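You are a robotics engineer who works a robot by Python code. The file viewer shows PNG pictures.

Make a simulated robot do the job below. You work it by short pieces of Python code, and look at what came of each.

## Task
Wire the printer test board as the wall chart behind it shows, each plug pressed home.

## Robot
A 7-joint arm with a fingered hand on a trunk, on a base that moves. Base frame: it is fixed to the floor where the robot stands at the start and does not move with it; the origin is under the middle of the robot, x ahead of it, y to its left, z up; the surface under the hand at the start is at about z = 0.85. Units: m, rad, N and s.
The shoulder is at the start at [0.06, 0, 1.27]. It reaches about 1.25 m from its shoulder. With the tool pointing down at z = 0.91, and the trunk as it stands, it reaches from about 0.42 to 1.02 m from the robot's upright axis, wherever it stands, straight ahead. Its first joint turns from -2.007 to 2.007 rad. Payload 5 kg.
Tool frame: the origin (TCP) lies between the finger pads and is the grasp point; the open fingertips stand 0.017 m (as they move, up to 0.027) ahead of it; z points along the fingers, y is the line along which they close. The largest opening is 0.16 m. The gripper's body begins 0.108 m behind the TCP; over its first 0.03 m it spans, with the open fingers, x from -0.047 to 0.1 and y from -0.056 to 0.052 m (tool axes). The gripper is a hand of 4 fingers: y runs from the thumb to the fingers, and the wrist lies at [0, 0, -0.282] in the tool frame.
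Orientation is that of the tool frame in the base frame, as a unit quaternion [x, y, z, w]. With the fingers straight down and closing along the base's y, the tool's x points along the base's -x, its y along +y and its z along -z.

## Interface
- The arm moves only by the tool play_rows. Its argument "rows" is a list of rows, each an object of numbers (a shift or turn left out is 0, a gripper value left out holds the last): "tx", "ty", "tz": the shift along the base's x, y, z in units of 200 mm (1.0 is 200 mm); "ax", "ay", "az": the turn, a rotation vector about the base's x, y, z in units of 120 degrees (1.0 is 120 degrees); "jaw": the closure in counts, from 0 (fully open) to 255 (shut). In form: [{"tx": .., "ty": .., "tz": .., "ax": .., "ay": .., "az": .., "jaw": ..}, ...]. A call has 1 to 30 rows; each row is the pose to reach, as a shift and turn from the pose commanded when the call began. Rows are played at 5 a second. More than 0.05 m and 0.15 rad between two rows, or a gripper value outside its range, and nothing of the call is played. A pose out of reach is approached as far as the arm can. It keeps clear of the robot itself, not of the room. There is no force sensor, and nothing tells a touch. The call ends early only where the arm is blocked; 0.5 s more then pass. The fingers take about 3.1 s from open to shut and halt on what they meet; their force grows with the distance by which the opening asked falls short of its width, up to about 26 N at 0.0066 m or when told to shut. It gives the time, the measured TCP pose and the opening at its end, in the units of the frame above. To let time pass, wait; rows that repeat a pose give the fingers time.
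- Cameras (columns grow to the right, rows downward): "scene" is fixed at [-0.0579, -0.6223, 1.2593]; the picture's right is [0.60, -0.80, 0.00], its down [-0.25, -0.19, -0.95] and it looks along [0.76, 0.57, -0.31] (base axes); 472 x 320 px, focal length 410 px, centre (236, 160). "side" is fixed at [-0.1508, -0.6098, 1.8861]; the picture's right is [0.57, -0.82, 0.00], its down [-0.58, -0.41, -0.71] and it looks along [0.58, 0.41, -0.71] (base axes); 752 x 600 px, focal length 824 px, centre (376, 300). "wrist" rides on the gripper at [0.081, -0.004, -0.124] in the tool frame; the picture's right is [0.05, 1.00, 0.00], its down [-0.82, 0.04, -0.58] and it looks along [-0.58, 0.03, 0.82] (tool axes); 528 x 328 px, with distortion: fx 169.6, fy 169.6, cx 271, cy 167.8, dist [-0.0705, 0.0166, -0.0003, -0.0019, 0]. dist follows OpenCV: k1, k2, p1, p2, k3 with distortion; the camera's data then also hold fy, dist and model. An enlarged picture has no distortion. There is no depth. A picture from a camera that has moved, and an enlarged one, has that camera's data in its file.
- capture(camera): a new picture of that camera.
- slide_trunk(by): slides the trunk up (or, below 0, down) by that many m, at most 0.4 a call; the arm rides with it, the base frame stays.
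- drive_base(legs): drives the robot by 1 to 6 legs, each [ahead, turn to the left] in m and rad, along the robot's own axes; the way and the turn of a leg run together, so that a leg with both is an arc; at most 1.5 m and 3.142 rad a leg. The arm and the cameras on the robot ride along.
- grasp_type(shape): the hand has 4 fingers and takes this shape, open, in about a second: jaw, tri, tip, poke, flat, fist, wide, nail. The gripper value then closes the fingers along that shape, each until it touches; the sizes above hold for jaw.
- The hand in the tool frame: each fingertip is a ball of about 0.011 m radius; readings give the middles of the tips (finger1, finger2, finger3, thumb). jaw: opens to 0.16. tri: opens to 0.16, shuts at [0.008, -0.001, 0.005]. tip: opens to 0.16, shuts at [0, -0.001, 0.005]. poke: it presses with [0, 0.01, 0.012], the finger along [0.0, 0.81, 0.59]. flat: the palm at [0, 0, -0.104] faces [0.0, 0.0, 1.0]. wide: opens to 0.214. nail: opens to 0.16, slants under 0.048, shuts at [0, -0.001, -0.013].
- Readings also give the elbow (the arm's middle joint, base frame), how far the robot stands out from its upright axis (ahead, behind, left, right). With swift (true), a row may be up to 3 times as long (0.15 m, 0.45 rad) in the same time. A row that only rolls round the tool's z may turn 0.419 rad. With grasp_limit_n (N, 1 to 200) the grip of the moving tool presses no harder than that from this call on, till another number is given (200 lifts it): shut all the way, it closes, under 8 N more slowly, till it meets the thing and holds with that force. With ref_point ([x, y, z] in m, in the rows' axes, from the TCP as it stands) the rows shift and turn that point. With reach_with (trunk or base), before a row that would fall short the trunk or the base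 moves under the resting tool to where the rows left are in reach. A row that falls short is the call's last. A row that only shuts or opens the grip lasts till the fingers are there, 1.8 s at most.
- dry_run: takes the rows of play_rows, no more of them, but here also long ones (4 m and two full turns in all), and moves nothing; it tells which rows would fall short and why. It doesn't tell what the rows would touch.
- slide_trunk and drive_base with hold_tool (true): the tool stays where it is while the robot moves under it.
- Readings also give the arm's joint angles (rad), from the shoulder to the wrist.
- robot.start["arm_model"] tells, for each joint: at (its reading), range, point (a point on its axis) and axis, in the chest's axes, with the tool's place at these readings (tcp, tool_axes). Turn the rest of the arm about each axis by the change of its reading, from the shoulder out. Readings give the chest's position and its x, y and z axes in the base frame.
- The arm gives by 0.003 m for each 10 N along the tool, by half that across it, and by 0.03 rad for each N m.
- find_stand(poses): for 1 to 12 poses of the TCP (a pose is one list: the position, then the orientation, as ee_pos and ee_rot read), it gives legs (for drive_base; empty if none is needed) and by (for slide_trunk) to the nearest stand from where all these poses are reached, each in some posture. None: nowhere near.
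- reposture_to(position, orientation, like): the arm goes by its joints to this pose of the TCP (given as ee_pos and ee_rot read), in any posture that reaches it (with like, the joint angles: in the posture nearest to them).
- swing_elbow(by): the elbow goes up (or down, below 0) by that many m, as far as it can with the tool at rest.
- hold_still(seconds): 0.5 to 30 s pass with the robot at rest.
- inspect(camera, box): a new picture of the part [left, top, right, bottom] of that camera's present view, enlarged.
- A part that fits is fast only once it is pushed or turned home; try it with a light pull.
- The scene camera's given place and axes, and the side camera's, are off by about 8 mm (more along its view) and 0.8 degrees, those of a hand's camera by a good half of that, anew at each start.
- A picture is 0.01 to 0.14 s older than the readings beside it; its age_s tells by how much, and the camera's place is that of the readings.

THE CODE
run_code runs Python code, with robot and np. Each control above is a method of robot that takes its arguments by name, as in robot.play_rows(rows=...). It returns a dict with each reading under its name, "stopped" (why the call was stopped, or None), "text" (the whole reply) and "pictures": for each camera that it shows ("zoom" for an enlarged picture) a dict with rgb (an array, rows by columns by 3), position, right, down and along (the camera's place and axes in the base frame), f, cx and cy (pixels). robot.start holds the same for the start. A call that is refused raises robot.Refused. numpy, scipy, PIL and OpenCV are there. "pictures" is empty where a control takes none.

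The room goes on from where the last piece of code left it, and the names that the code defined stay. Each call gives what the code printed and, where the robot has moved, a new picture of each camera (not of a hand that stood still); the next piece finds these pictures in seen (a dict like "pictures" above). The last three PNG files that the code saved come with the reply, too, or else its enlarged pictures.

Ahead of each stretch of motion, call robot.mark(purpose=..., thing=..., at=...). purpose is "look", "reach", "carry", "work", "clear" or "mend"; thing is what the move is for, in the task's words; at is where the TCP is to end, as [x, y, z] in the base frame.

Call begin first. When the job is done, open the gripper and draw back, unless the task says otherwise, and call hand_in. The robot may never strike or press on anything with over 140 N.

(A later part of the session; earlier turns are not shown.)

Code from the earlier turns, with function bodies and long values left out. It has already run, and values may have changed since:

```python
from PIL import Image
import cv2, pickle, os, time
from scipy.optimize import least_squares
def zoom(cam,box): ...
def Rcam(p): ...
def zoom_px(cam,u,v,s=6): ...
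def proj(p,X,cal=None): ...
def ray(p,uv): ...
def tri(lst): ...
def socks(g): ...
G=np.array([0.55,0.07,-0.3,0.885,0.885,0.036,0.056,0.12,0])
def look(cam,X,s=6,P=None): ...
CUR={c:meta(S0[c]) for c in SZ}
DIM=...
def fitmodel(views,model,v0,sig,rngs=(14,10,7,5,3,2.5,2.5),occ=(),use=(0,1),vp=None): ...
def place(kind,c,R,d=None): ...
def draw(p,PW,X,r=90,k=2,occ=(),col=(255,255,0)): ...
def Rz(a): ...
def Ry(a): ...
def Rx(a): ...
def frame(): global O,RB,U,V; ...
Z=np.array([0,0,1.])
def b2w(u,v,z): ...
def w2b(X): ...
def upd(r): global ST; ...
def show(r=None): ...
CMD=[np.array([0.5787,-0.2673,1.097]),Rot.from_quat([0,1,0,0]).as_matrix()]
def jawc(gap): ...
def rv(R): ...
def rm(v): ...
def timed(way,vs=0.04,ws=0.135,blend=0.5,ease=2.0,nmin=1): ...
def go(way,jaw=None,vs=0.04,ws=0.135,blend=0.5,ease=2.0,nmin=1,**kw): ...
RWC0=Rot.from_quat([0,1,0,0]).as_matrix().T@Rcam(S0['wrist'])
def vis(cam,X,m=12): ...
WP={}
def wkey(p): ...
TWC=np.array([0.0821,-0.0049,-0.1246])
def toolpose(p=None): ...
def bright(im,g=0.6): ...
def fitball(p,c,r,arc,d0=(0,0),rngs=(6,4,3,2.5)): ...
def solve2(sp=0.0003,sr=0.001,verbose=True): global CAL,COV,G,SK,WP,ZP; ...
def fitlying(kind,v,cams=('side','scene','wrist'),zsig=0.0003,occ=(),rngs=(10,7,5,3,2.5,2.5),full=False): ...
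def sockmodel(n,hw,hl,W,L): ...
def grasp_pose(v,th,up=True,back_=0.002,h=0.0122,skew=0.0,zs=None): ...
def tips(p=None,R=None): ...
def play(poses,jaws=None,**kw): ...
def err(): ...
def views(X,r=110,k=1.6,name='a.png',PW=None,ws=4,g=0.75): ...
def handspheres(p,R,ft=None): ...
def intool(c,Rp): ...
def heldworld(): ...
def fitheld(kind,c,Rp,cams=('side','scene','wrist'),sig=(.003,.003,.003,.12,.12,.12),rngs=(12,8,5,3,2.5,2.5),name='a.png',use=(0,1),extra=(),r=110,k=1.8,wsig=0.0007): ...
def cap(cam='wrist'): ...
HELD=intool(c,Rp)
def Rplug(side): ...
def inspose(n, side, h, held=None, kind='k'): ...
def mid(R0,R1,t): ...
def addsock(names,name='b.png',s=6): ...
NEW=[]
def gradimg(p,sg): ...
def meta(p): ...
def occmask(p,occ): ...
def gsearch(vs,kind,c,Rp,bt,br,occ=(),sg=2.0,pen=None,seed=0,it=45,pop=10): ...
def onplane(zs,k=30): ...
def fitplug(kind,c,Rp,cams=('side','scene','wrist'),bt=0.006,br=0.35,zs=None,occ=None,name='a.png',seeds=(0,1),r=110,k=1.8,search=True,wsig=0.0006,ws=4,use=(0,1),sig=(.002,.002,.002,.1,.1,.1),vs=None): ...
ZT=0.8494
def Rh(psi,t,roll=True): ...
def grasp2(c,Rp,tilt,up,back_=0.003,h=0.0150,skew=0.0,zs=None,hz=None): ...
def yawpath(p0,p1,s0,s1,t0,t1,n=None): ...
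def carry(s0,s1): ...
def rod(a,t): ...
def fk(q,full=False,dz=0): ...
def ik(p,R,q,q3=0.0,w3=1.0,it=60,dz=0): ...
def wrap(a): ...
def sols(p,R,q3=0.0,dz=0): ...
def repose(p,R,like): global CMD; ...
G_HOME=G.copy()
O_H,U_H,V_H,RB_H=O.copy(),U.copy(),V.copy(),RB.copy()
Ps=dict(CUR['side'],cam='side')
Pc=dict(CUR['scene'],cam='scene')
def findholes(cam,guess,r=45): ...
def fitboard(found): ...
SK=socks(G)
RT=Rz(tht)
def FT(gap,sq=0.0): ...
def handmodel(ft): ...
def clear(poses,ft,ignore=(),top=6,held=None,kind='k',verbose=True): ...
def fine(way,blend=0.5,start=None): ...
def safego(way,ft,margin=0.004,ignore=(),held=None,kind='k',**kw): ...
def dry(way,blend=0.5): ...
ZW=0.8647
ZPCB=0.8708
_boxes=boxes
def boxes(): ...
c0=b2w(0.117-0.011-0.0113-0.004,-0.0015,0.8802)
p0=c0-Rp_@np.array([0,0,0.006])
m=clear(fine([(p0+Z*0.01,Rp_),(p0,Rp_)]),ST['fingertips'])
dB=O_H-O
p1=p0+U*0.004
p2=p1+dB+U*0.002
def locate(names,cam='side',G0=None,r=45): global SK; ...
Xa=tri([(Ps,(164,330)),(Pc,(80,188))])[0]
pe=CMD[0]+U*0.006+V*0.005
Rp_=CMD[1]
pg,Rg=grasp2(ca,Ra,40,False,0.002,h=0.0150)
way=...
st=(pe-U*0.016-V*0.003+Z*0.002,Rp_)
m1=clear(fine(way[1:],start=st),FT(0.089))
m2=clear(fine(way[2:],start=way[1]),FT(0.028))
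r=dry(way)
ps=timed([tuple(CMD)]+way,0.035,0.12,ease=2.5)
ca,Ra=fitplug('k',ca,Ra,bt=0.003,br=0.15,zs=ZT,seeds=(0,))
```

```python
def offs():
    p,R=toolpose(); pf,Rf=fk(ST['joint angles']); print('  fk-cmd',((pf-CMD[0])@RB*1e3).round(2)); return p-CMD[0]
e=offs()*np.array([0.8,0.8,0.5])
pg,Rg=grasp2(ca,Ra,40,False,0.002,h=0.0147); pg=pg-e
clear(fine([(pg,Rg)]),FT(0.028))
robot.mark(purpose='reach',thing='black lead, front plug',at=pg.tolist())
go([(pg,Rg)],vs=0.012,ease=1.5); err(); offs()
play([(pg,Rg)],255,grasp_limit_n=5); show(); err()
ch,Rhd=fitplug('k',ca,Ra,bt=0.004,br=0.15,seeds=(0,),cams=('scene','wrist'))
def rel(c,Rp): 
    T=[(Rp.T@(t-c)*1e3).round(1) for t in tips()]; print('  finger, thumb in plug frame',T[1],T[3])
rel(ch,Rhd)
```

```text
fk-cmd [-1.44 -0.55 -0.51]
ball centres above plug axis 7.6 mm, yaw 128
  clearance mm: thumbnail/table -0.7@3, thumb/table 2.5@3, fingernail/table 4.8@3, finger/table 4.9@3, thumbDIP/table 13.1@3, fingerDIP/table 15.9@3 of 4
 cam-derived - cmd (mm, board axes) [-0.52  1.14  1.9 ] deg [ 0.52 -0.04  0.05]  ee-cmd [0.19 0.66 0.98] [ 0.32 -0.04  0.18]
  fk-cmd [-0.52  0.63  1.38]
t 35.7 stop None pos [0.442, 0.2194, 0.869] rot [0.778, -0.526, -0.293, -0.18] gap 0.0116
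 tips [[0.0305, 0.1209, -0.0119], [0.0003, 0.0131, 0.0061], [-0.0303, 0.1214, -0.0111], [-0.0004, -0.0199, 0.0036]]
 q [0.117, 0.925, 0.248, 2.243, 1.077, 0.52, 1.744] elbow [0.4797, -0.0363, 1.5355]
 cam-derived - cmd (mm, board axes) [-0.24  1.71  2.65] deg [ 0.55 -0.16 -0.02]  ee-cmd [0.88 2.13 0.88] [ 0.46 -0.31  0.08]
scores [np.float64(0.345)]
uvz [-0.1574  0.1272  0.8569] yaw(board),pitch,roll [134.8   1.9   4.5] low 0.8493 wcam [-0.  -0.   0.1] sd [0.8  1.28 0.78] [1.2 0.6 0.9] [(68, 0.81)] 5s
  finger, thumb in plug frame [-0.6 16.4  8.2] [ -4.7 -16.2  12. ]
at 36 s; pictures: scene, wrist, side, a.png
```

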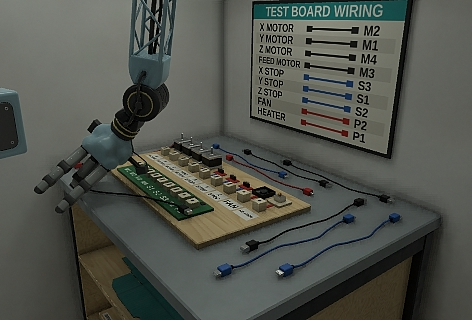

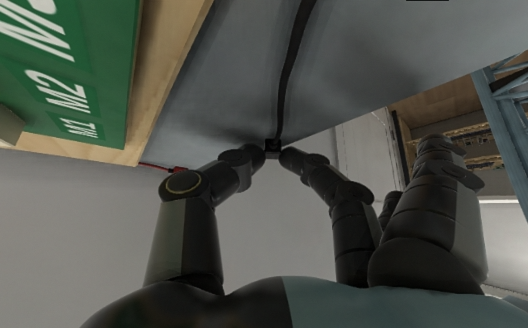

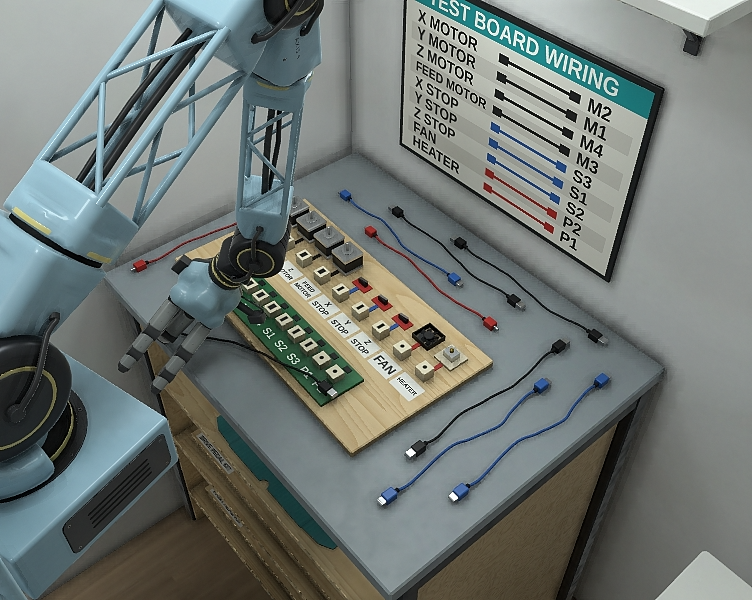

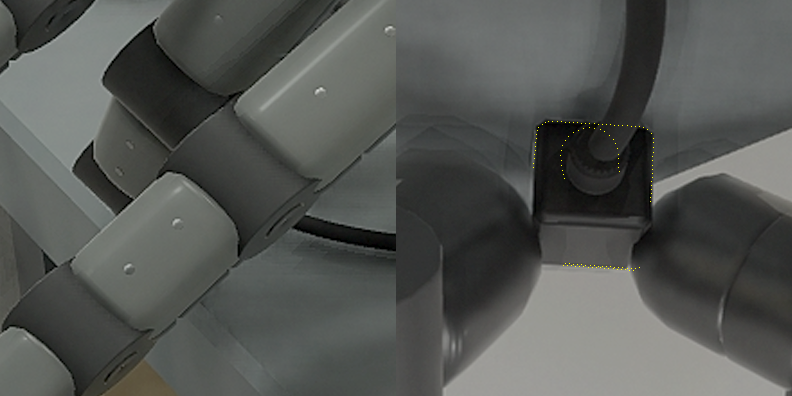

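```python
def wz(s=6):
    p=zoom_px('wrist',273,150,s); return p
W0=wz(); t0=ST['clock']
robot.mark(purpose='carry',thing='black lead, front plug',at=(CMD[0]+Z*0.007+U*0.025+V*0.012).tolist())
go([(CMD[0]+Z*0.006,CMD[1]),(CMD[0]+Z*0.007+U*0.025+V*0.012,CMD[1])],vs=0.012,ease=1.5); show(); W1=wz(); t1=ST['clock']
upd(robot.hold_still(seconds=1.5)); cap(); show(); W2=wz(); t2_=ST['clock']
def strip(Ws,name='a.png'): Image.fromarray(np.hstack([cv2.resize(bright(w['rgb'][44:284,144:384],0.55),None,fx=1.8,fy=1.8,interpolation=cv2.INTER_CUBIC) for w in Ws])).save(name)
strip([W0,W1,W2]); print(t0,t1,t2_)
```

```text
t 37.2 stop None pos [0.4682, 0.2213, 0.8765] rot [0.776, -0.529, -0.294, -0.176] gap 0.0099
 tips [[0.0295, 0.1102, -0.0033], [-0.0004, 0.0138, 0.0072], [-0.0302, 0.1094, -0.0031], [-0.0004, -0.0199, 0.0036]]
 q [0.072, 0.911, 0.206, 2.185, 1.021, 0.579, 1.836] elbow [0.4797, -0.0207, 1.5426]
t 38.7 stop None pos [0.4682, 0.2212, 0.8764] rot [0.776, -0.528, -0.295, -0.176] gap 0.0099
 tips [[0.0299, 0.1114, -0.0032], [-0.0004, 0.0138, 0.0072], [-0.0298, 0.1104, -0.0042], [-0.0004, -0.0199, 0.0036]]
 q [0.073, 0.911, 0.208, 2.185, 1.023, 0.579, 1.834] elbow [0.4805, -0.0218, 1.5413]
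35.7 37.2 38.7
at 39 s; pictures: scene, wrist, side, a.png
```

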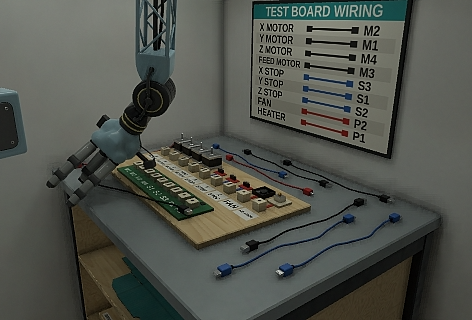

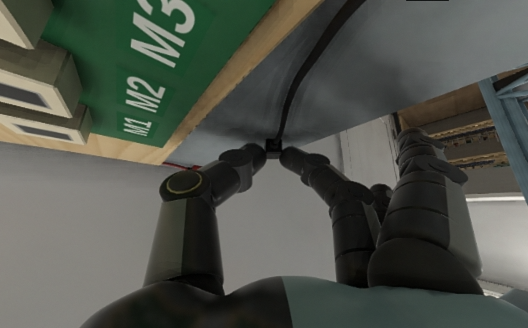

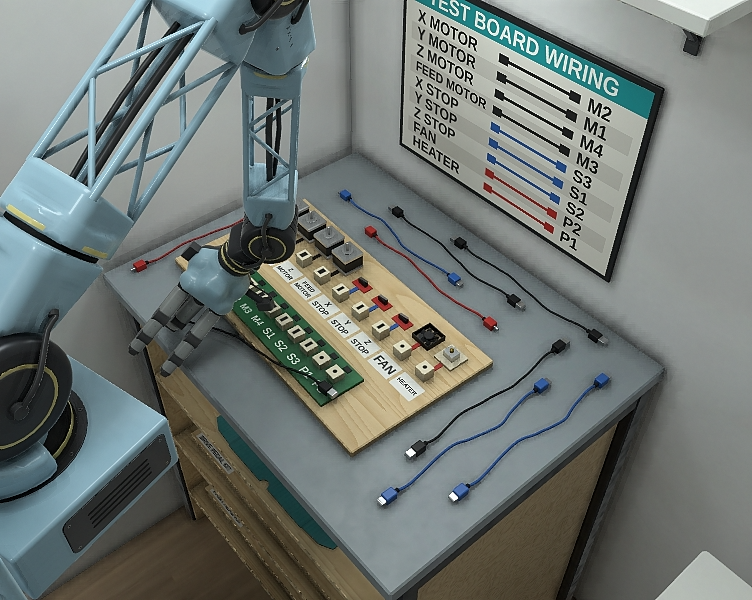

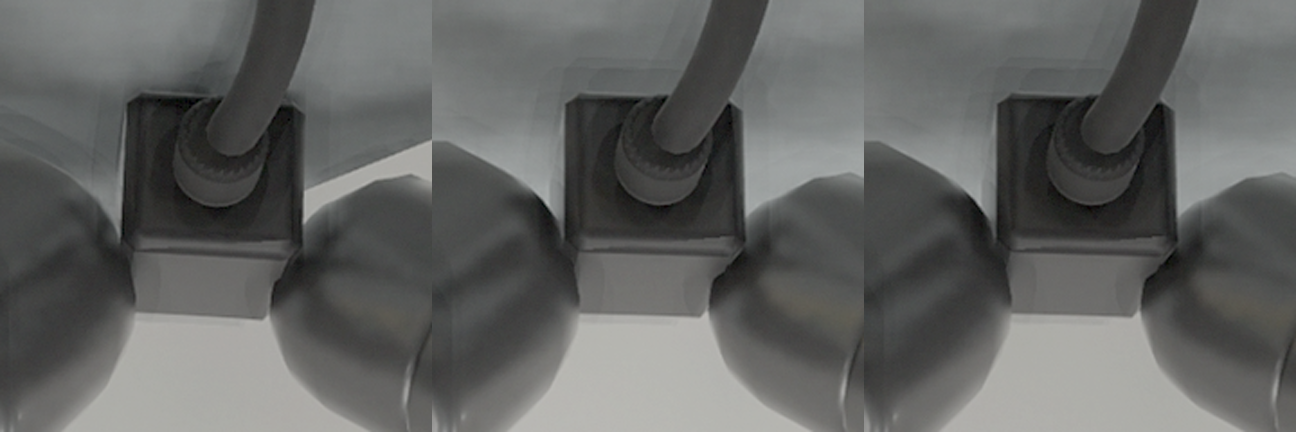

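```python
def wfit(kind,c,Rp,search=False,name='a.png',**kw):
    return fitplug(kind,c,Rp,cams=('wrist',),search=search,name=name,ws=5,wsig=1e-6,occ=handspheres(*toolpose()),**kw)
def intool(c,Rp):
    p,R=toolpose(); return R.T@(c-p),R.T@Rp
def heldworld():
    p,R=toolpose(); return p+R@HELD[0],R@HELD[1]
pt,Rt=toolpose(); ch,Rhd=wfit('k',ch+(CMD[0]-pg)-Z*0.001,Rhd,True,bt=0.003,br=0.1,seeds=(0,)); rel(ch,Rhd); HELD=intool(ch,Rhd); print(HELD)
W2p=b2w(-0.165,0.205,1.085)
way=[(b2w(-0.135,0.16,0.95),Rh(-48,-38)),(W2p,Rh(-5,-30))]
robot.mark(purpose='carry',thing='black lead plug to Y MOTOR',at=(SK['YM']+Z*0.03).tolist())
safego(way,ST['fingertips'],margin=0.004,vs=0.025,ws=0.1,ease=2.5); show(); strip([W2,wz()],'b.png')
```

```text
scores [np.float64(0.724)]
uvz [-0.1324  0.1368  0.8623] yaw(board),pitch,roll [125.9   2.7  -0.3] low 0.8550 wcam [ 0. -0.  0.] sd [0.47 0.96 0.43] [0.8 0.5 0.7] [(97, 0.8)] 3s
  finger, thumb in plug frame [-0.2 16.8  8.7] [ -0.4 -17.1  10. ]
(array([ 0.0057, -0.0033,  0.0124]), array([[-0.7321, -0.0219, -0.6809],
       [-0.0667,  0.997 ,  0.0396],
       [ 0.6779,  0.0744, -0.7314]]))
  clearance mm: fingernail/table 12.3@0, thumbnail/table 12.3@0, thumb/table 15.8@0, finger/table 16.2@0, idle/table 21.6@0, idleDIP/table 22.5@0 of 39
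  dry 8 rows: every row is in reach
t 41.8 stop None pos [0.4572, 0.3007, 1.0846] rot [0.948, -0.183, -0.259, -0.027] gap 0.0102
 tips [[0.0305, 0.1086, -0.0042], [0.0001, 0.0142, 0.0055], [-0.0307, 0.1089, -0.0037], [-0.0004, -0.0199, 0.0036]]
 q [-0.379, 0.534, 0.093, 1.99, 0.358, 1.042, 2.175] elbow [0.3276, 0.1142, 1.6795]
at 43 s; pictures: scene, wrist, side, a.png, b.png
```

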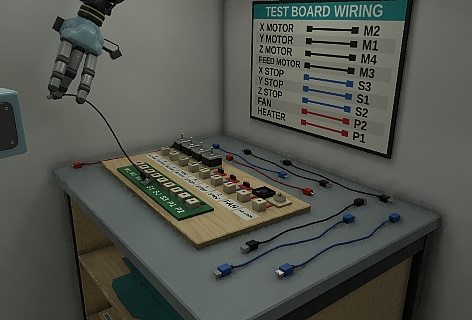

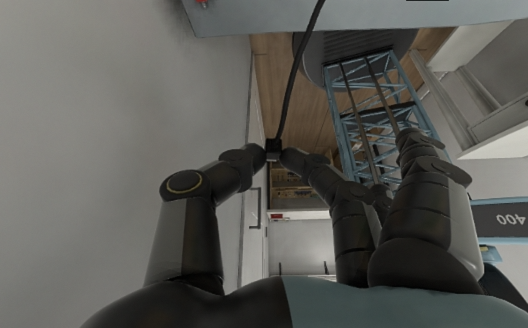

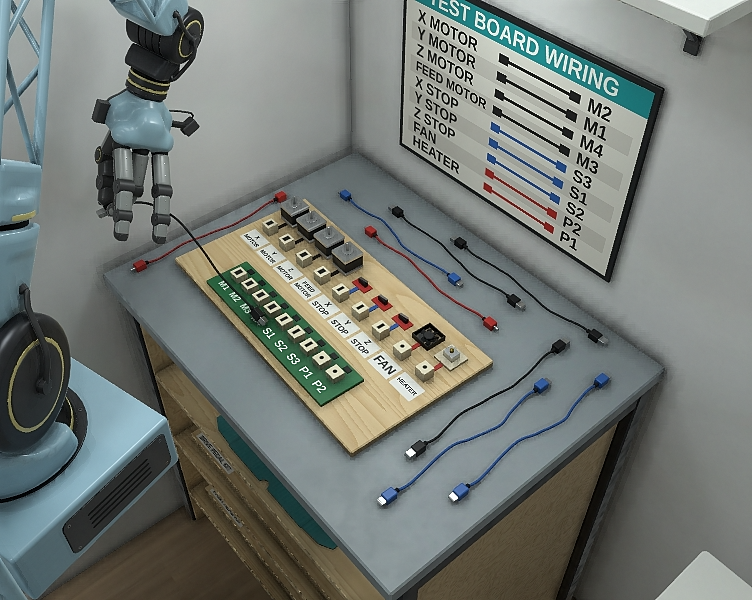

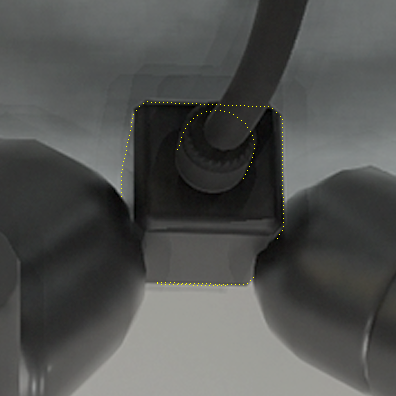

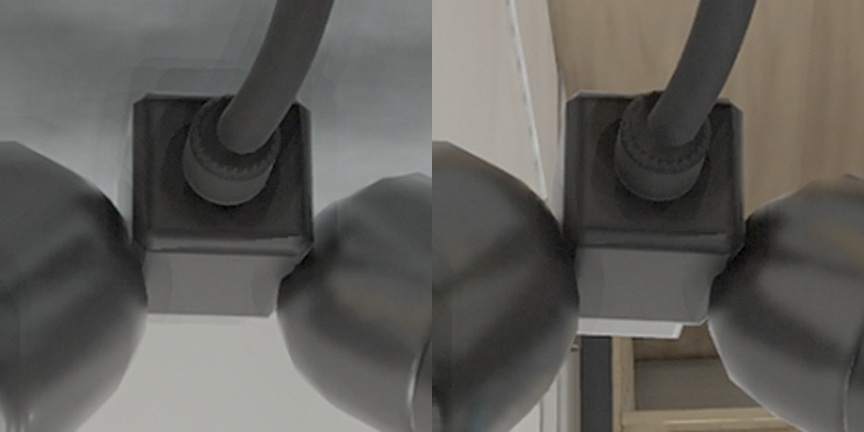

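```python
za=zoom('side',[90,180,300,350]); zb=zoom('scene',[35,70,215,195]); Image.fromarray(bright(za['rgb'],0.8)).save('b.png'); Image.fromarray(cv2.resize(bright(zb['rgb'],0.7),None,fx=2,fy=2,interpolation=cv2.INTER_CUBIC)).save('c.png')
ch,Rhd=fitplug('k',*heldworld(),bt=0.003,br=0.12,seeds=(0,),occ=handspheres(*toolpose())); rel(ch,Rhd); HELD=intool(ch,Rhd); print(HELD)
```

```text
scores [np.float64(0.505)]
uvz [-0.1679  0.2081  1.0707] yaw(board),pitch,roll [179.1  11.1   1.2] low 1.0621 wcam [0. 0. 0.] sd [0.13 0.11 0.1 ] [0.9 0.4 0.7] [(60, 0.33), (52, 0.48), (84, 0.62)] 10s
  finger, thumb in plug frame [-0.  16.5  9.7] [ -2.  -17.6  10.4]
(array([ 0.0057, -0.0026,  0.0128]), array([[-0.7505,  0.0463, -0.6593],
       [ 0.0343,  0.9989,  0.031 ],
       [ 0.66  ,  0.0007, -0.7512]]))
at 43 s; pictures: b.png, c.png, a.png
```

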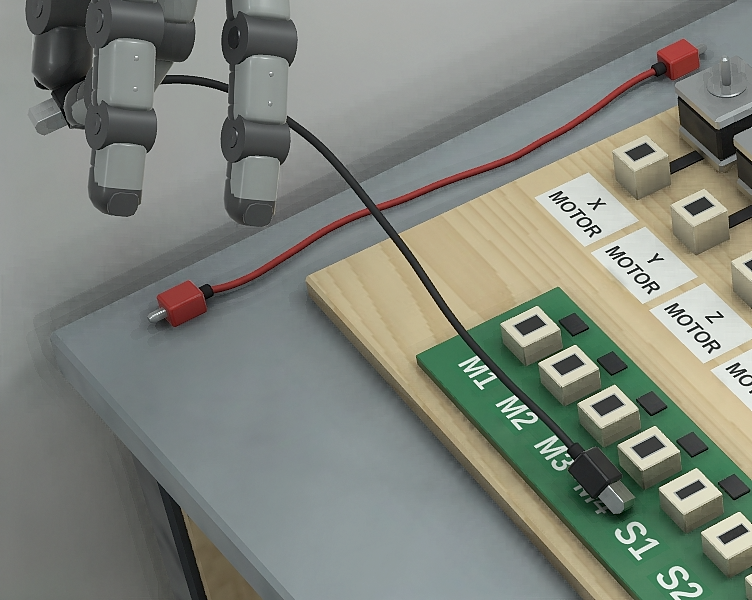

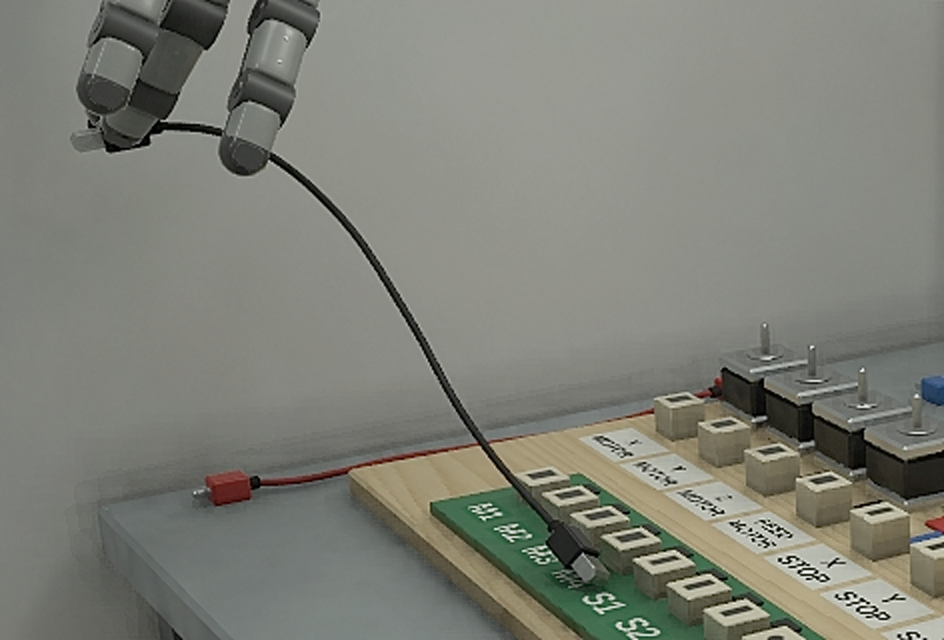

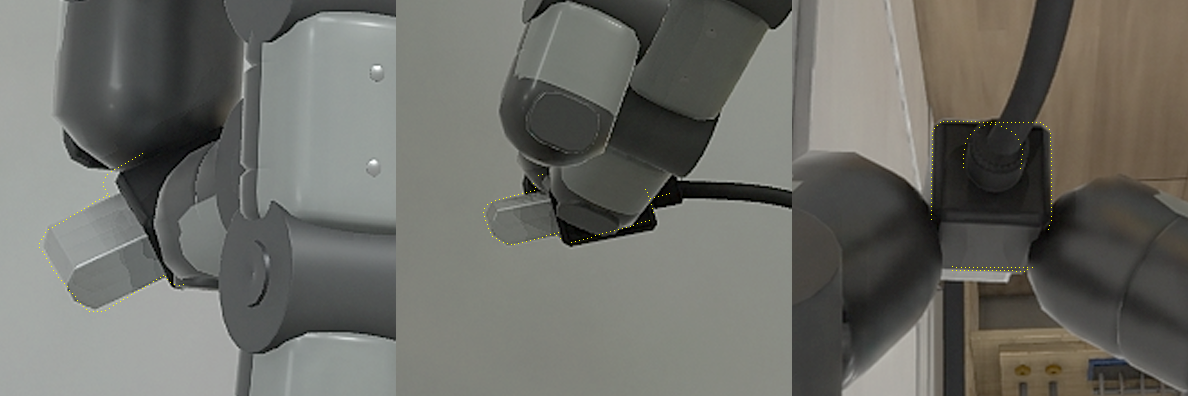

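```python
way=[(b2w(-0.15,0.18,1.13),Rh(5,-22)),(b2w(-0.09,0.13,1.13),Rh(55,10))]
safego(way,ST['fingertips'],vs=0.02,ws=0.09,ease=2.5); show(); strip([W2,wz()],'a.png')
za=zoom('side',[90,100,380,350]); zb=zoom('scene',[35,30,255,195]); Image.fromarray(bright(za['rgb'],0.8)).save('b.png'); Image.fromarray(cv2.resize(bright(zb['rgb'],0.7),None,fx=2,fy=2,interpolation=cv2.INTER_CUBIC)).save('c.png')
```

```text
clearance mm:  of 43
  dry 10 rows: every row is in reach
t 46.4 stop None pos [0.5065, 0.2071, 1.1305] rot [0.943, 0.321, 0.09, -0.005] gap 0.0104
 tips [[0.0304, 0.1058, -0.0011], [-0.0004, 0.0149, 0.0065], [-0.03, 0.1046, -0.0008], [0.0004, -0.0189, 0.004]]
 q [-0.321, 0.185, 0.129, 2.323, -0.08, 0.457, 1.431] elbow [0.1867, 0.0502, 1.7529]
at 47 s; pictures: scene, wrist, side, a.png, b.png, c.png
```

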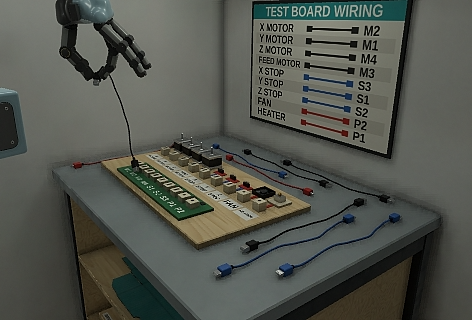

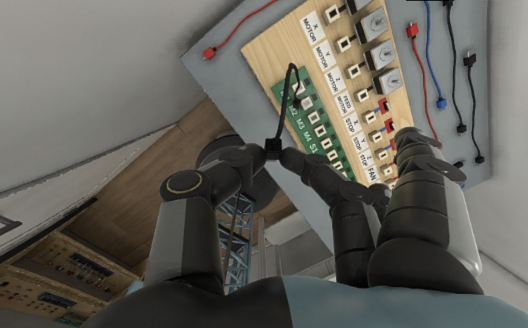

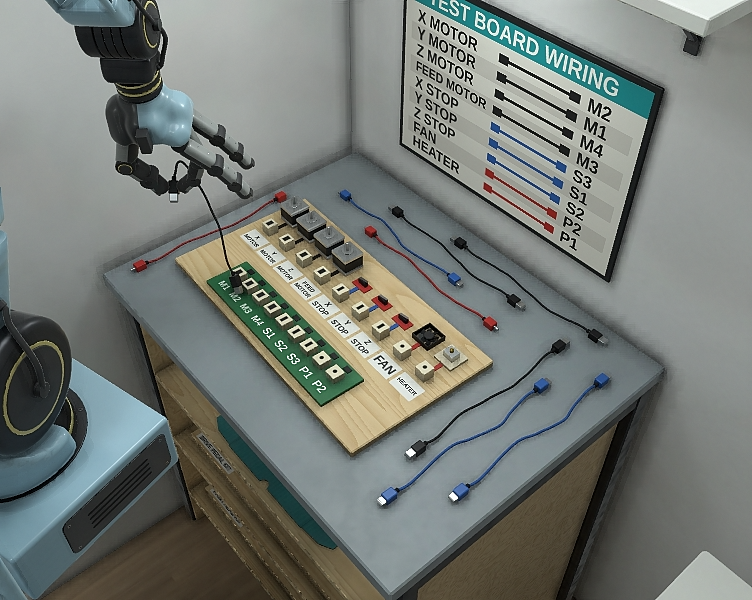

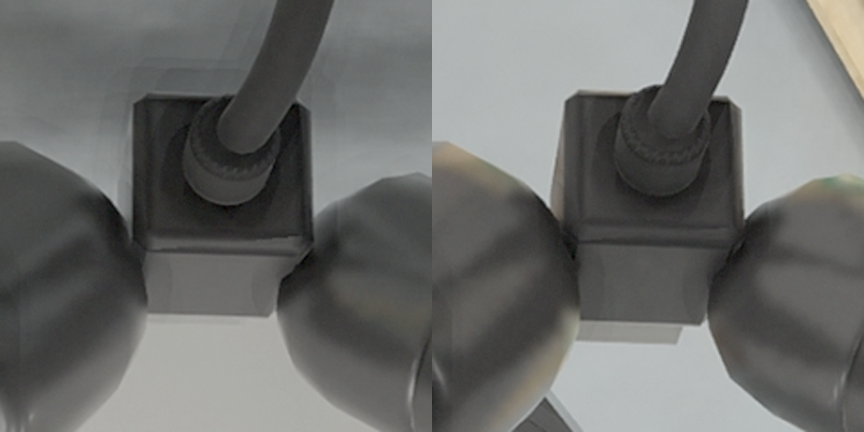

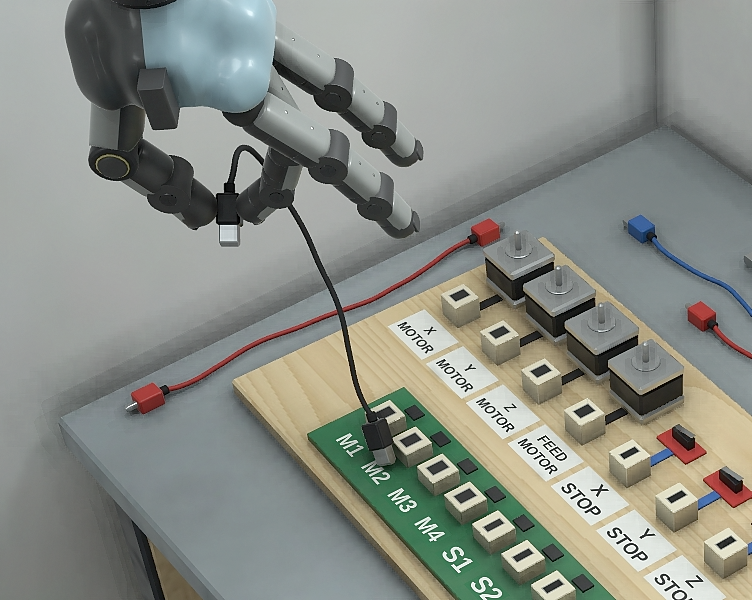

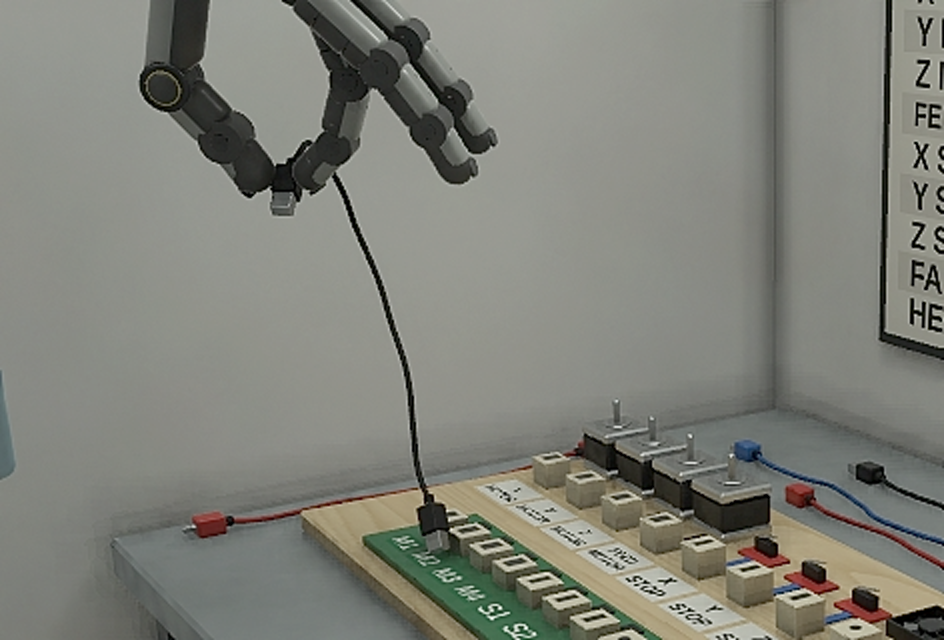

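```python
Xb,e=tri([(za,(377,437)),(zb,(433/2,520/2))]); print('b body',w2b(Xb),e); Xt,e=tri([(za,(383,462)),(zb,(435/2,550/2))]); print('b tip',w2b(Xt),e)
ch,Rhd=fitplug('k',*heldworld(),bt=0.003,br=0.12,seeds=(0,),occ=handspheres(*toolpose())); rel(ch,Rhd); HELD=intool(ch,Rhd); print(HELD, 'thetap',np.degrees(np.arcsin(HELD[1][2,0])))
ax=(Xt-Xb)/np.linalg.norm(Xt-Xb); yb=np.cross(Z,ax); yb/=np.linalg.norm(yb)
cb,Rb=fitplug('k',Xb,np.c_[ax,yb,np.cross(ax,yb)],cams=('side','scene'),br=(1.6,0.3,0.3),bt=0.004,name='b.png'); print('b axes',RB.T@Rb)
def darkdist(p):
    g=cv2.cvtColor(p['rgb'],cv2.COLOR_RGB2GRAY); bh=cv2.morphologyEx(g,cv2.MORPH_BLACKHAT,np.ones((11,11),np.uint8)); return bh
side_pts=[(232,180),(236,157),(247,149),(262,160),(293,210),(315,252),(335,292),(346,335),(355,382),(368,408)]
scene_pts=np.array([(290,165),(305,145),(335,175),(357,228),(380,283),(398,335),(409,385),(413,440),(427,490)])/2
def polyd(P,q):
    a,b=P[:-1],P[1:]; t=np.clip(((q-a)*(b-a)).sum(1)/((b-a)**2).sum(1),0,1); return np.linalg.norm(a+(b-a)*t[:,None]-q,axis=1).min()
for q in side_pts:
    o,d=ray(za,q); ts=np.arange(0.9,1.4,0.001); X=o+d*ts[:,None]; uv=proj(zb,X); dd=[polyd(scene_pts,u) for u in uv]; k=np.argmin(dd); print(w2b(X[k]),round(dd[k],1))
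```

```text
b body [-0.0209  0.1177  0.8936] [0.0004015859077098472, 0.0004015859077098461]
b tip [-0.0233  0.1104  0.8753] [0.00010551219963815383, 0.00010551219963815088]
scores [np.float64(0.664)]
uvz [-0.0878  0.1359  1.1166] yaw(board),pitch,roll [-127.6   44.8   -2.6] low 1.0989 wcam [-0.6  0.7 -0.2] sd [0.17 0.22 0.17] [0.7 0.5 0.4] [(79, 0.76), (50, 0.86), (73, 0.75)] 9s
  finger, thumb in plug frame [-1.3 18.3  9. ] [ -1.2 -15.6   9. ]
(array([ 0.0042, -0.0039,  0.0132]), array([[-0.8178, -0.0235, -0.5751],
       [-0.0635,  0.9967,  0.0496],
       [ 0.572 ,  0.0771, -0.8166]])) thetap 34.89194882405596
scores [np.float64(0.608), np.float64(0.593)]
uvz [-0.0192  0.1207  0.8926] yaw(board),pitch,roll [-99.9  53.2 -32.4] low 0.8716 wcam [0. 0. 0.] sd [0.27 0.31 0.33] [2.4 1.3 1.2] [(110, 0.85), (64, 0.86)] 14s
b axes [[-0.1035  0.9055  0.4115]
 [-0.5901  0.2771 -0.7583]
 [-0.8007 -0.3213  0.5057]]
[-0.0788  0.1446  1.1307] 0.0
[-0.0674  0.1591  1.135 ] 0.0
[-0.0494  0.1826  1.12  ] 0.1
[-0.0378  0.1895  1.1022] 0.0
[-0.0241  0.1858  1.057 ] 0.0
[-0.0211  0.169   1.0299] 0.0
[-0.0172  0.1562  1.0009] 1.1
[-0.0541  0.0694  1.0406] 0.0
[-0.0973 -0.0269  1.0927] 0.0
[-0.0496  0.0639  0.9778] 0.0
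at 47 s; pictures: a.png, b.png
```

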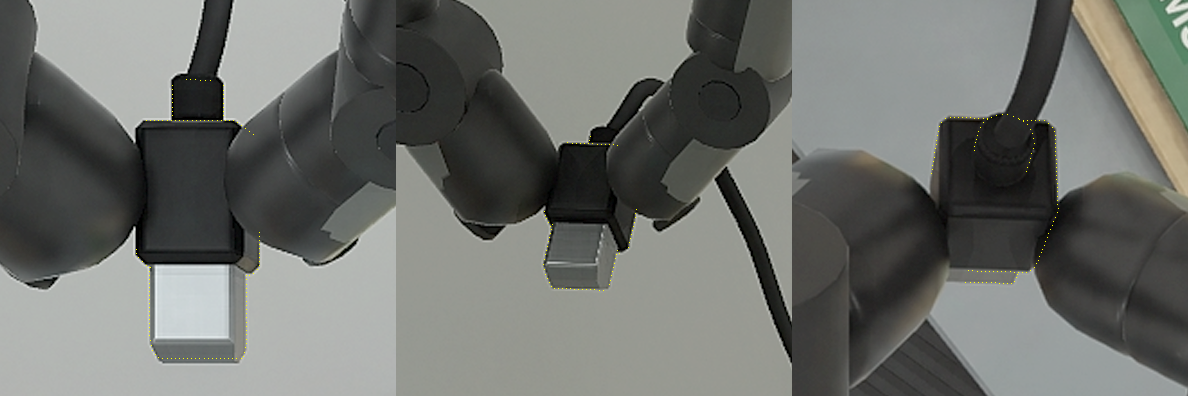

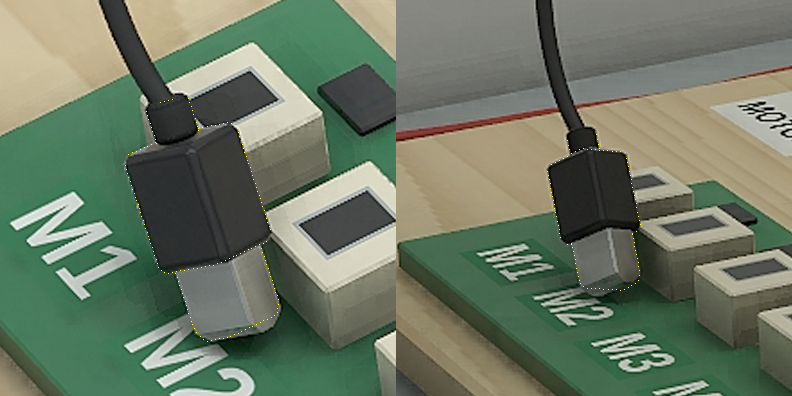

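```python
def plugpose(c,Rp,held=None):
    held=held or HELD; R=Rp@held[1].T; return c-R@held[0],R
def Rpl(yaw,pitch): return RB@Rz(np.radians(yaw))@Ry(np.radians(pitch))
ft=ST['fingertips']
for n in('YM','M1','M2'):
    print(n); clear([inspose(n,-V,h) for h in(0.012,0.006,0)],ft)
way=[plugpose(b2w(-0.10,0.125,1.14),Rpl(245,46)),plugpose(b2w(-0.14,0.085,1.13),Rpl(270,52)),plugpose(b2w(-0.135,0.085,1.06),Rpl(270,62)),plugpose(b2w(-0.04,0.10,0.985),Rpl(270,86)),inspose('M2',-V,0.04),inspose('M2',-V,0.022)]
robot.mark(purpose='carry',thing='black lead plug to M2',at=way[-1][0].tolist())
safego(way,ft,held=HELD,vs=0.018,ws=0.09,ease=2.5); show(); err(); strip([W2,wz()],'b.png')
ch,Rhd=fitplug('k',*heldworld(),bt=0.003,br=0.12,seeds=(0,),occ=handspheres(*toolpose()),r=140,k=1.5); rel(ch,Rhd); HELD=intool(ch,Rhd); print('thetap',np.degrees(np.arcsin(HELD[1][2,0])),RB.T@Rhd)
```

```text
YM
  clearance mm: idle/motorZM -8.0@2, fingermid/motorYM -5.5@2, finger/motorYM -5.3@2, fingermid/shaftZM -4.4@2, fingerDIP/motorYM -3.4@1, idlePIP/motorZM -3.3@2 of 3
M1
  clearance mm: idle/sockZM -12.8@2, thumb/sockM1 -0.1@2, finger/sockM1 3.1@2, fingernail/sockM1 6.8@2, idle/board 7.0@2, idleDIP/sockZM 7.1@2 of 3
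M2
  clearance mm: idle/sockFM -6.4@2, thumb/sockM2 -0.1@2, finger/sockM2 3.1@2, idleDIP/sockFM 3.5@2, fingernail/sockM2 6.8@2, idle/board 7.0@2 of 3
  clearance mm: idle/sockFM 8.7@65, HELD/sockM2 9.9@65, thumbnail/sockM2 20.5@65, idleDIP/sockFM 20.8@65, thumb/sockM2 21.3@65, fingernail/sockM2 21.9@65 of 66
  dry 12 rows: would fall short: row 6, 7, 8 (row 6: joint 4 at its end (1 is at the shoulder); short by 0.013 m and 0.035 rad; another posture of the arm reaches the last pose; with reach_with the robot looks for a place from which the rows are in reach)
Traceback (most recent call last):
  File "code49", line 10, in <module>
    safego(way,ft,held=HELD,vs=0.018,ws=0.09,ease=2.5); show(); err(); strip([W2,wz()],'b.png')
    ~~~~~~^^^^^^^^^^^^^^^^^^^^^^^^^^^^^^^^^^^^^^^^^^^^
  File "code38", line 67, in safego
    assert r is None or 'every row is in reach' in r['text'],'out of reach: not moved'
           ^^^^^^^^^^^^^^^^^^^^^^^^^^^^^^^^^^^^^^^^^^^^^^^^^
AssertionError: out of reach: not moved
at 47 s; pictures: scene, wrist, side
```

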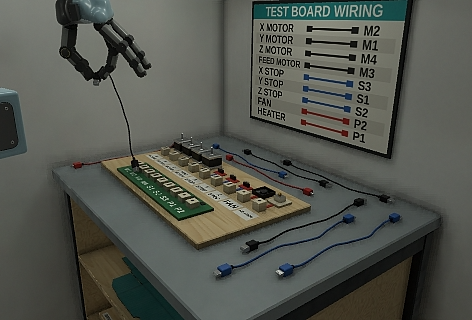

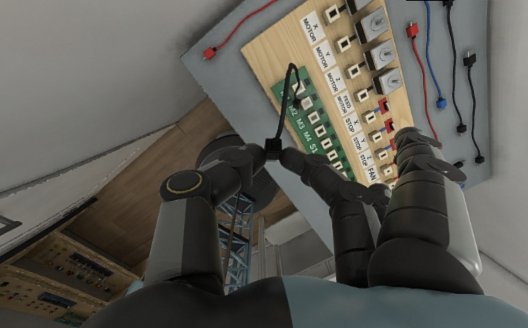

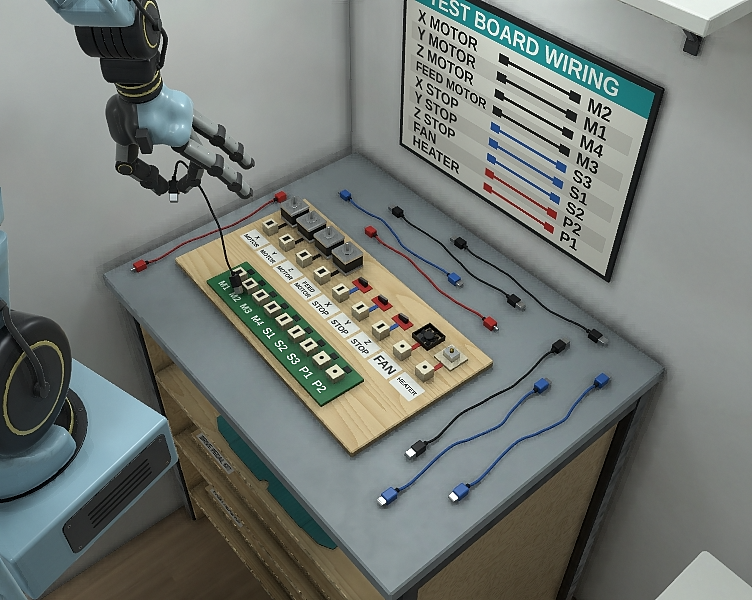

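```python
way=[plugpose(b2w(-0.085,0.125,1.138),Rpl(255,46)),plugpose(b2w(-0.08,0.11,1.13),Rpl(318,52)),plugpose(b2w(-0.075,0.11,1.06),Rpl(318,62)),plugpose(b2w(-0.02,0.108,0.985),Rpl(285,86)),inspose('M2',-V,0.04),inspose('M2',-V,0.022)]
safego(way,ft,held=HELD,vs=0.018,ws=0.11,ease=2.5); show(); err(); strip([W2,wz()],'b.png')
ch,Rhd=fitplug('k',*heldworld(),bt=0.003,br=0.12,seeds=(0,),occ=handspheres(*toolpose()),r=140,k=1.5); rel(ch,Rhd); HELD=intool(ch,Rhd); print('thetap',np.degrees(np.arcsin(HELD[1][2,0])),RB.T@Rhd)
```

```text
clearance mm: idle/sockFM 8.7@92, HELD/sockM2 9.9@92, thumbnail/sockM2 20.5@92, idleDIP/sockFM 20.8@92, thumb/sockM2 21.3@92, fingernail/sockM2 21.9@92 of 93
  dry 20 rows: every row is in reach
t 53.2 stop None pos [0.584, 0.1459, 0.9222] rot [0.718, 0.52, 0.393, -0.243] gap 0.0107
 tips [[0.03, 0.1084, -0.0028], [0.0005, 0.0131, 0.006], [-0.0307, 0.1093, -0.0032], [0.0004, -0.0189, 0.004]]
 q [1.087, 1.408, 1.007, 2.288, 0.866, -0.091, -1.178] elbow [0.3261, -0.4232, 1.3259]
 cam-derived - cmd (mm, board axes) [ 0.86 -0.67 -1.91] deg [-0.1   0.14  0.14]  ee-cmd [-0.17 -0.46  0.23] [-0.03  0.22  0.2 ]
scores [np.float64(0.454)]
uvz [0.0001 0.1079 0.9167] yaw(board),pitch,roll [-109.3   88.7  -21.7] low 0.8945 wcam [-0.7 -0.2 -0.2] sd [0.34 0.37 0.37] [1.3 0.6 0.7] [(42, 0.36), (37, 0.65), (66, 0.58)] 10s
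  finger, thumb in plug frame [-1.1 16.7 10.3] [  0.  -15.3   9.1]
thetap 33.7194705584804 [[-0.0076  0.9991  0.0426]
 [-0.0218  0.0424 -0.9989]
 [-0.9997 -0.0086  0.0215]]
at 53 s; pictures: scene, wrist, side, b.png, a.png
```

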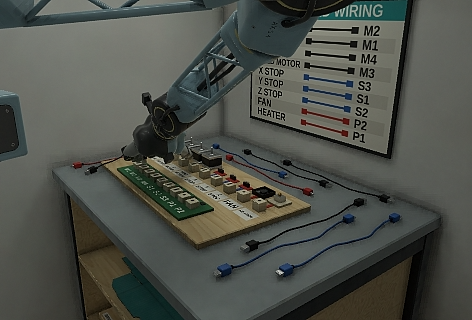

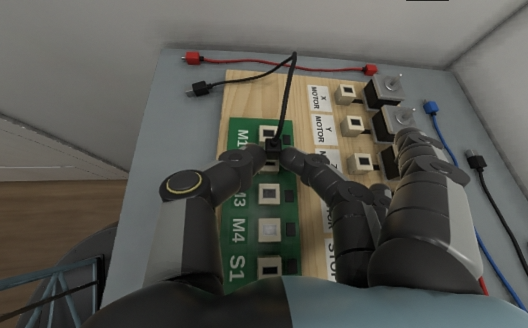

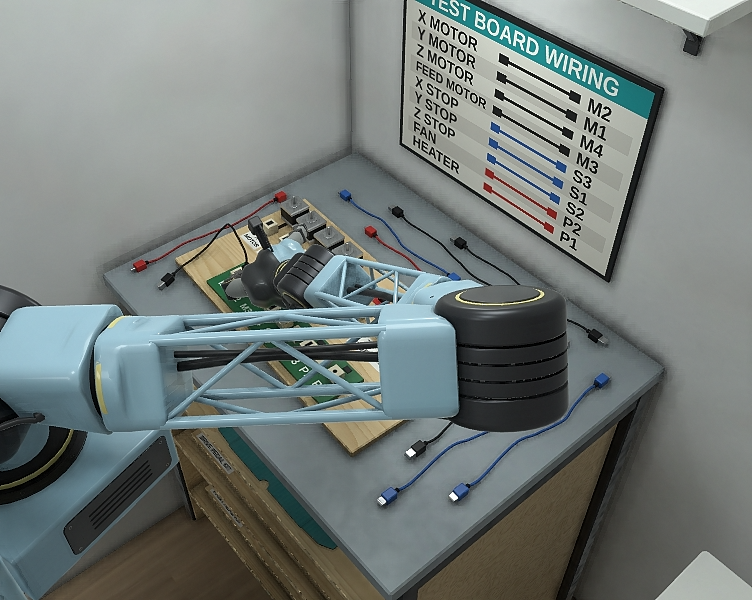

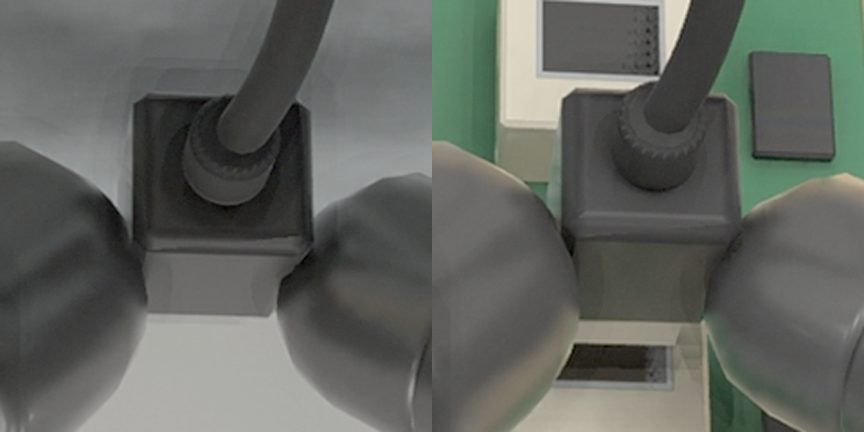

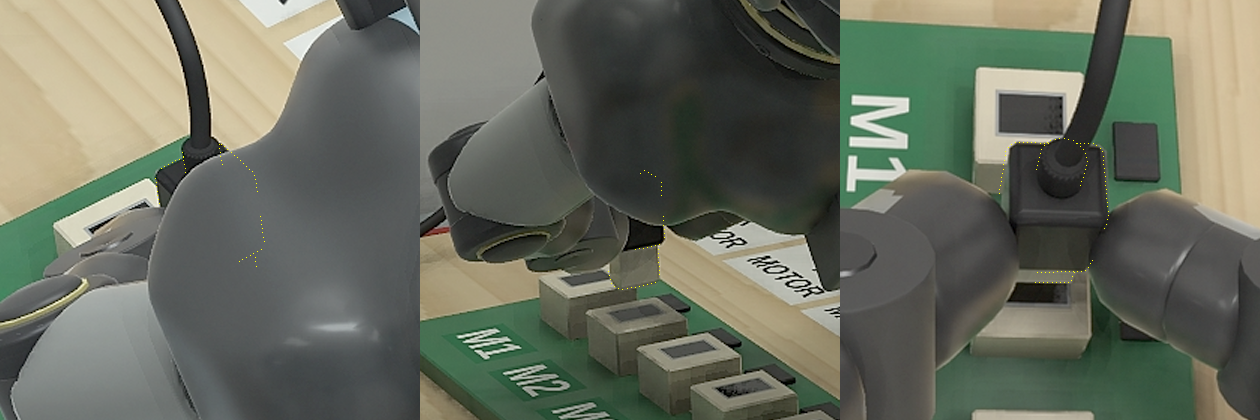

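```python
def wristfix(names,name='b.png'):
    global NEW
    key=wkey(CUR['wrist']); NEW=[]; addsock(names,name); L=list(NEW); NEW=[]
    sg=np.array([.0008]*3+[.004]*3)
    def f(u):
        WP[key]=u*sg; e=np.concatenate([(proj(p,SK[n])[0]-uv)/p['f']*np.linalg.norm(SK[n]-p['position'])/0.00008 for n,p,uv in L])
        return np.r_[np.sign(e)*2*np.sqrt(np.log1p((e/2)**2)),u]
    s=least_squares(f,WP.get(key,np.zeros(6))/sg); r=f(s.x); print('  wrist fix',(WP[key][:3]*1e3).round(2),np.degrees(WP[key][3:]).round(2),'res mm',(r[:-6]*0.08).round(2)); return L
_hs=handspheres
def handspheres(p,R,ft=None):
    S=_hs(p,R,ft)
    for x in(-0.028,0,0.028):
        for y in(-0.037,0,0.033):
            for z in(-0.125,-0.15): S.append((p+R@np.array([x,y,z]),0.025))
    S+=[(p+R@np.array([0,0,z]),r) for z,r in((-0.19,0.045),(-0.23,0.06),(-0.282,0.07))]+[(p+R@np.array([0.088,-0.004,-0.14]),0.0)][:0]
    return S
def toolpose(p=None):
    p=p or CUR['wrist']; R0=Rcam(p); w=WP.get(wkey(p),np.zeros(6)); R=R0@rm(w[3:])@RWC0.T; return p['position']+R0@w[:3]-R@TWC,R
L=wristfix(['M1','M3','M4','S1','XM','YM']); err()
def report(n,c,Rp,side,kind='k'):
    tip=c+Rp[:,0]*(0.010+DIM[kind][3]); d=(tip-SK[n])@RB*1e3; a=np.degrees(rv(Rp@Rplug(side).T)@RB); print('  tip - slot (u,v,z) mm',d.round(2),'turn about u,v,z',a.round(1),'thetap %.1f'%np.degrees(np.arcsin(intool(c,Rp)[1][2,0])))
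ch,Rhd=fitplug('k',ch,Rhd,cams=('scene','wrist'),search=False,wsig=1e-4,occ=handspheres(*toolpose()),r=100,k=3,ws=6); report('M2',ch,Rhd,-V)
```

```text
M1 d=0.203 seen-model (u,v) mm [0.86 0.05]
M3 d=0.177 seen-model (u,v) mm [1.09 0.3 ]
M4 d=0.174 seen-model (u,v) mm [1.09 0.44]
S1 d=0.178 seen-model (u,v) mm [1.16 0.59]
XM d=0.286 seen-model (u,v) mm [ 0.12 -0.79]
YM d=0.254 seen-model (u,v) mm [ 0.17 -0.31]
  wrist fix [-1.51  0.43 -0.94] [ 0.08  0.15 -0.  ] res mm [ 0.12  0.07 -0.03 -0.01 -0.   -0.02 -0.04  0.02 -0.04 -0.04  0.03 -0.01]
 cam-derived - cmd (mm, board axes) [-0.34 -1.17 -1.2 ] deg [-0.02 -0.    0.1 ]  ee-cmd [-0.17 -0.46  0.23] [-0.03  0.22  0.2 ]
uvz [0.0006 0.1098 0.9121] yaw(board),pitch,roll [-96.2  86.7  -6.6] low 0.8898 wcam [0. 0. 0.] sd [0.16 0.2  0.33] [0.7 0.4 0.4] [(14, 0.71), (94, 0.79)] 1s
  tip - slot (u,v,z) mm [0.47 0.78 4.42] turn about u,v,z [-3.2  0.4  0.5] thetap 31.6
at 53 s; pictures: b.png, a.png
```

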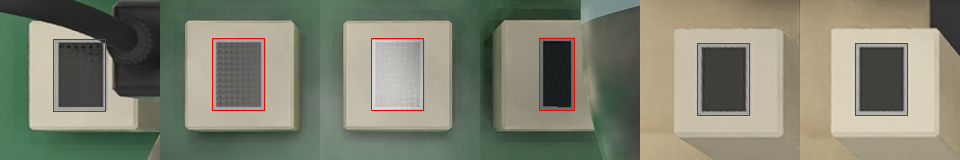

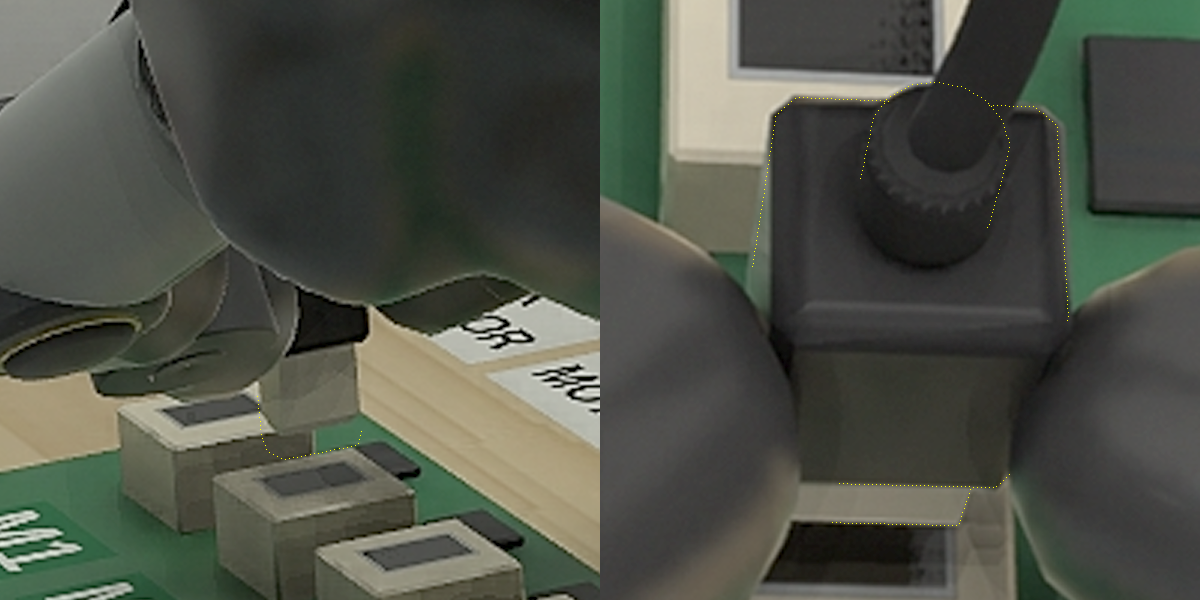

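```python
def occl(k=0.85): return [(c,r*k) for c,r in handspheres(*toolpose())]
def fitin(kind,c,Rp,cams=('scene','wrist'),st=0.0008,sr=0.06,dims=False,rngs=(6,4,3,2.5,2.5),name='a.png',r=90,k=3,ok=0.85):
    occ=occl(ok); vs=[look(cm,c+Rp[:,0]*0.006,6) for cm in cams]; D0=DIM[kind].copy()
    m=lambda w:place(kind,c+Rp@w[:3],Rp@rm(w[3:6]),D0+(np.r_[0,w[6:11],0,0,0] if dims else 0))
    sig=list(np.broadcast_to(st,3))+list(np.broadcast_to(sr,3))+([0.0005]*5 if dims else [])
    w,sd,inl=fitmodel(vs,m,np.zeros(len(sig)),sig,rngs,occ=occ,use=(0,1,2))
    c2,R2=c+Rp@w[:3],Rp@rm(w[3:6]); print('  fit shift',(w[:3]*1e3).round(2),np.degrees(w[3:6]).round(1),'sd',(sd[:3]*1e3).round(2),np.degrees(sd[3:6]).round(1),inl,(w[6:]*1e3).round(2))
    if name: Image.fromarray(np.hstack([bright(draw(p,m(w),c2+R2[:,0]*0.006,r,k,occ),0.7) for p in vs])).save(name)
    return c2,R2
c0,R0=heldworld(); ch,Rhd=fitin('k',c0,R0,dims=True,st=0.0015); report('M2',ch,Rhd,-V); rel(ch,Rhd)
```

```text
fit shift [ 0.64  0.97 -0.15] [ 1.9 -0.   0.1] sd [0.56 0.1  0.29] [0.6 0.5 0.4] [(15, 0.67), (162, 0.63)] [-0.22 -0.35  0.14 -0.01  0.13]
  tip - slot (u,v,z) mm [-0.14 -0.72  9.05] turn about u,v,z [-1.2  0.2  0.5] thetap 33.7
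  finger, thumb in plug frame [-1.7 16.1  9.9] [ -0.6 -16.    9.8]
at 53 s; pictures: a.png
```

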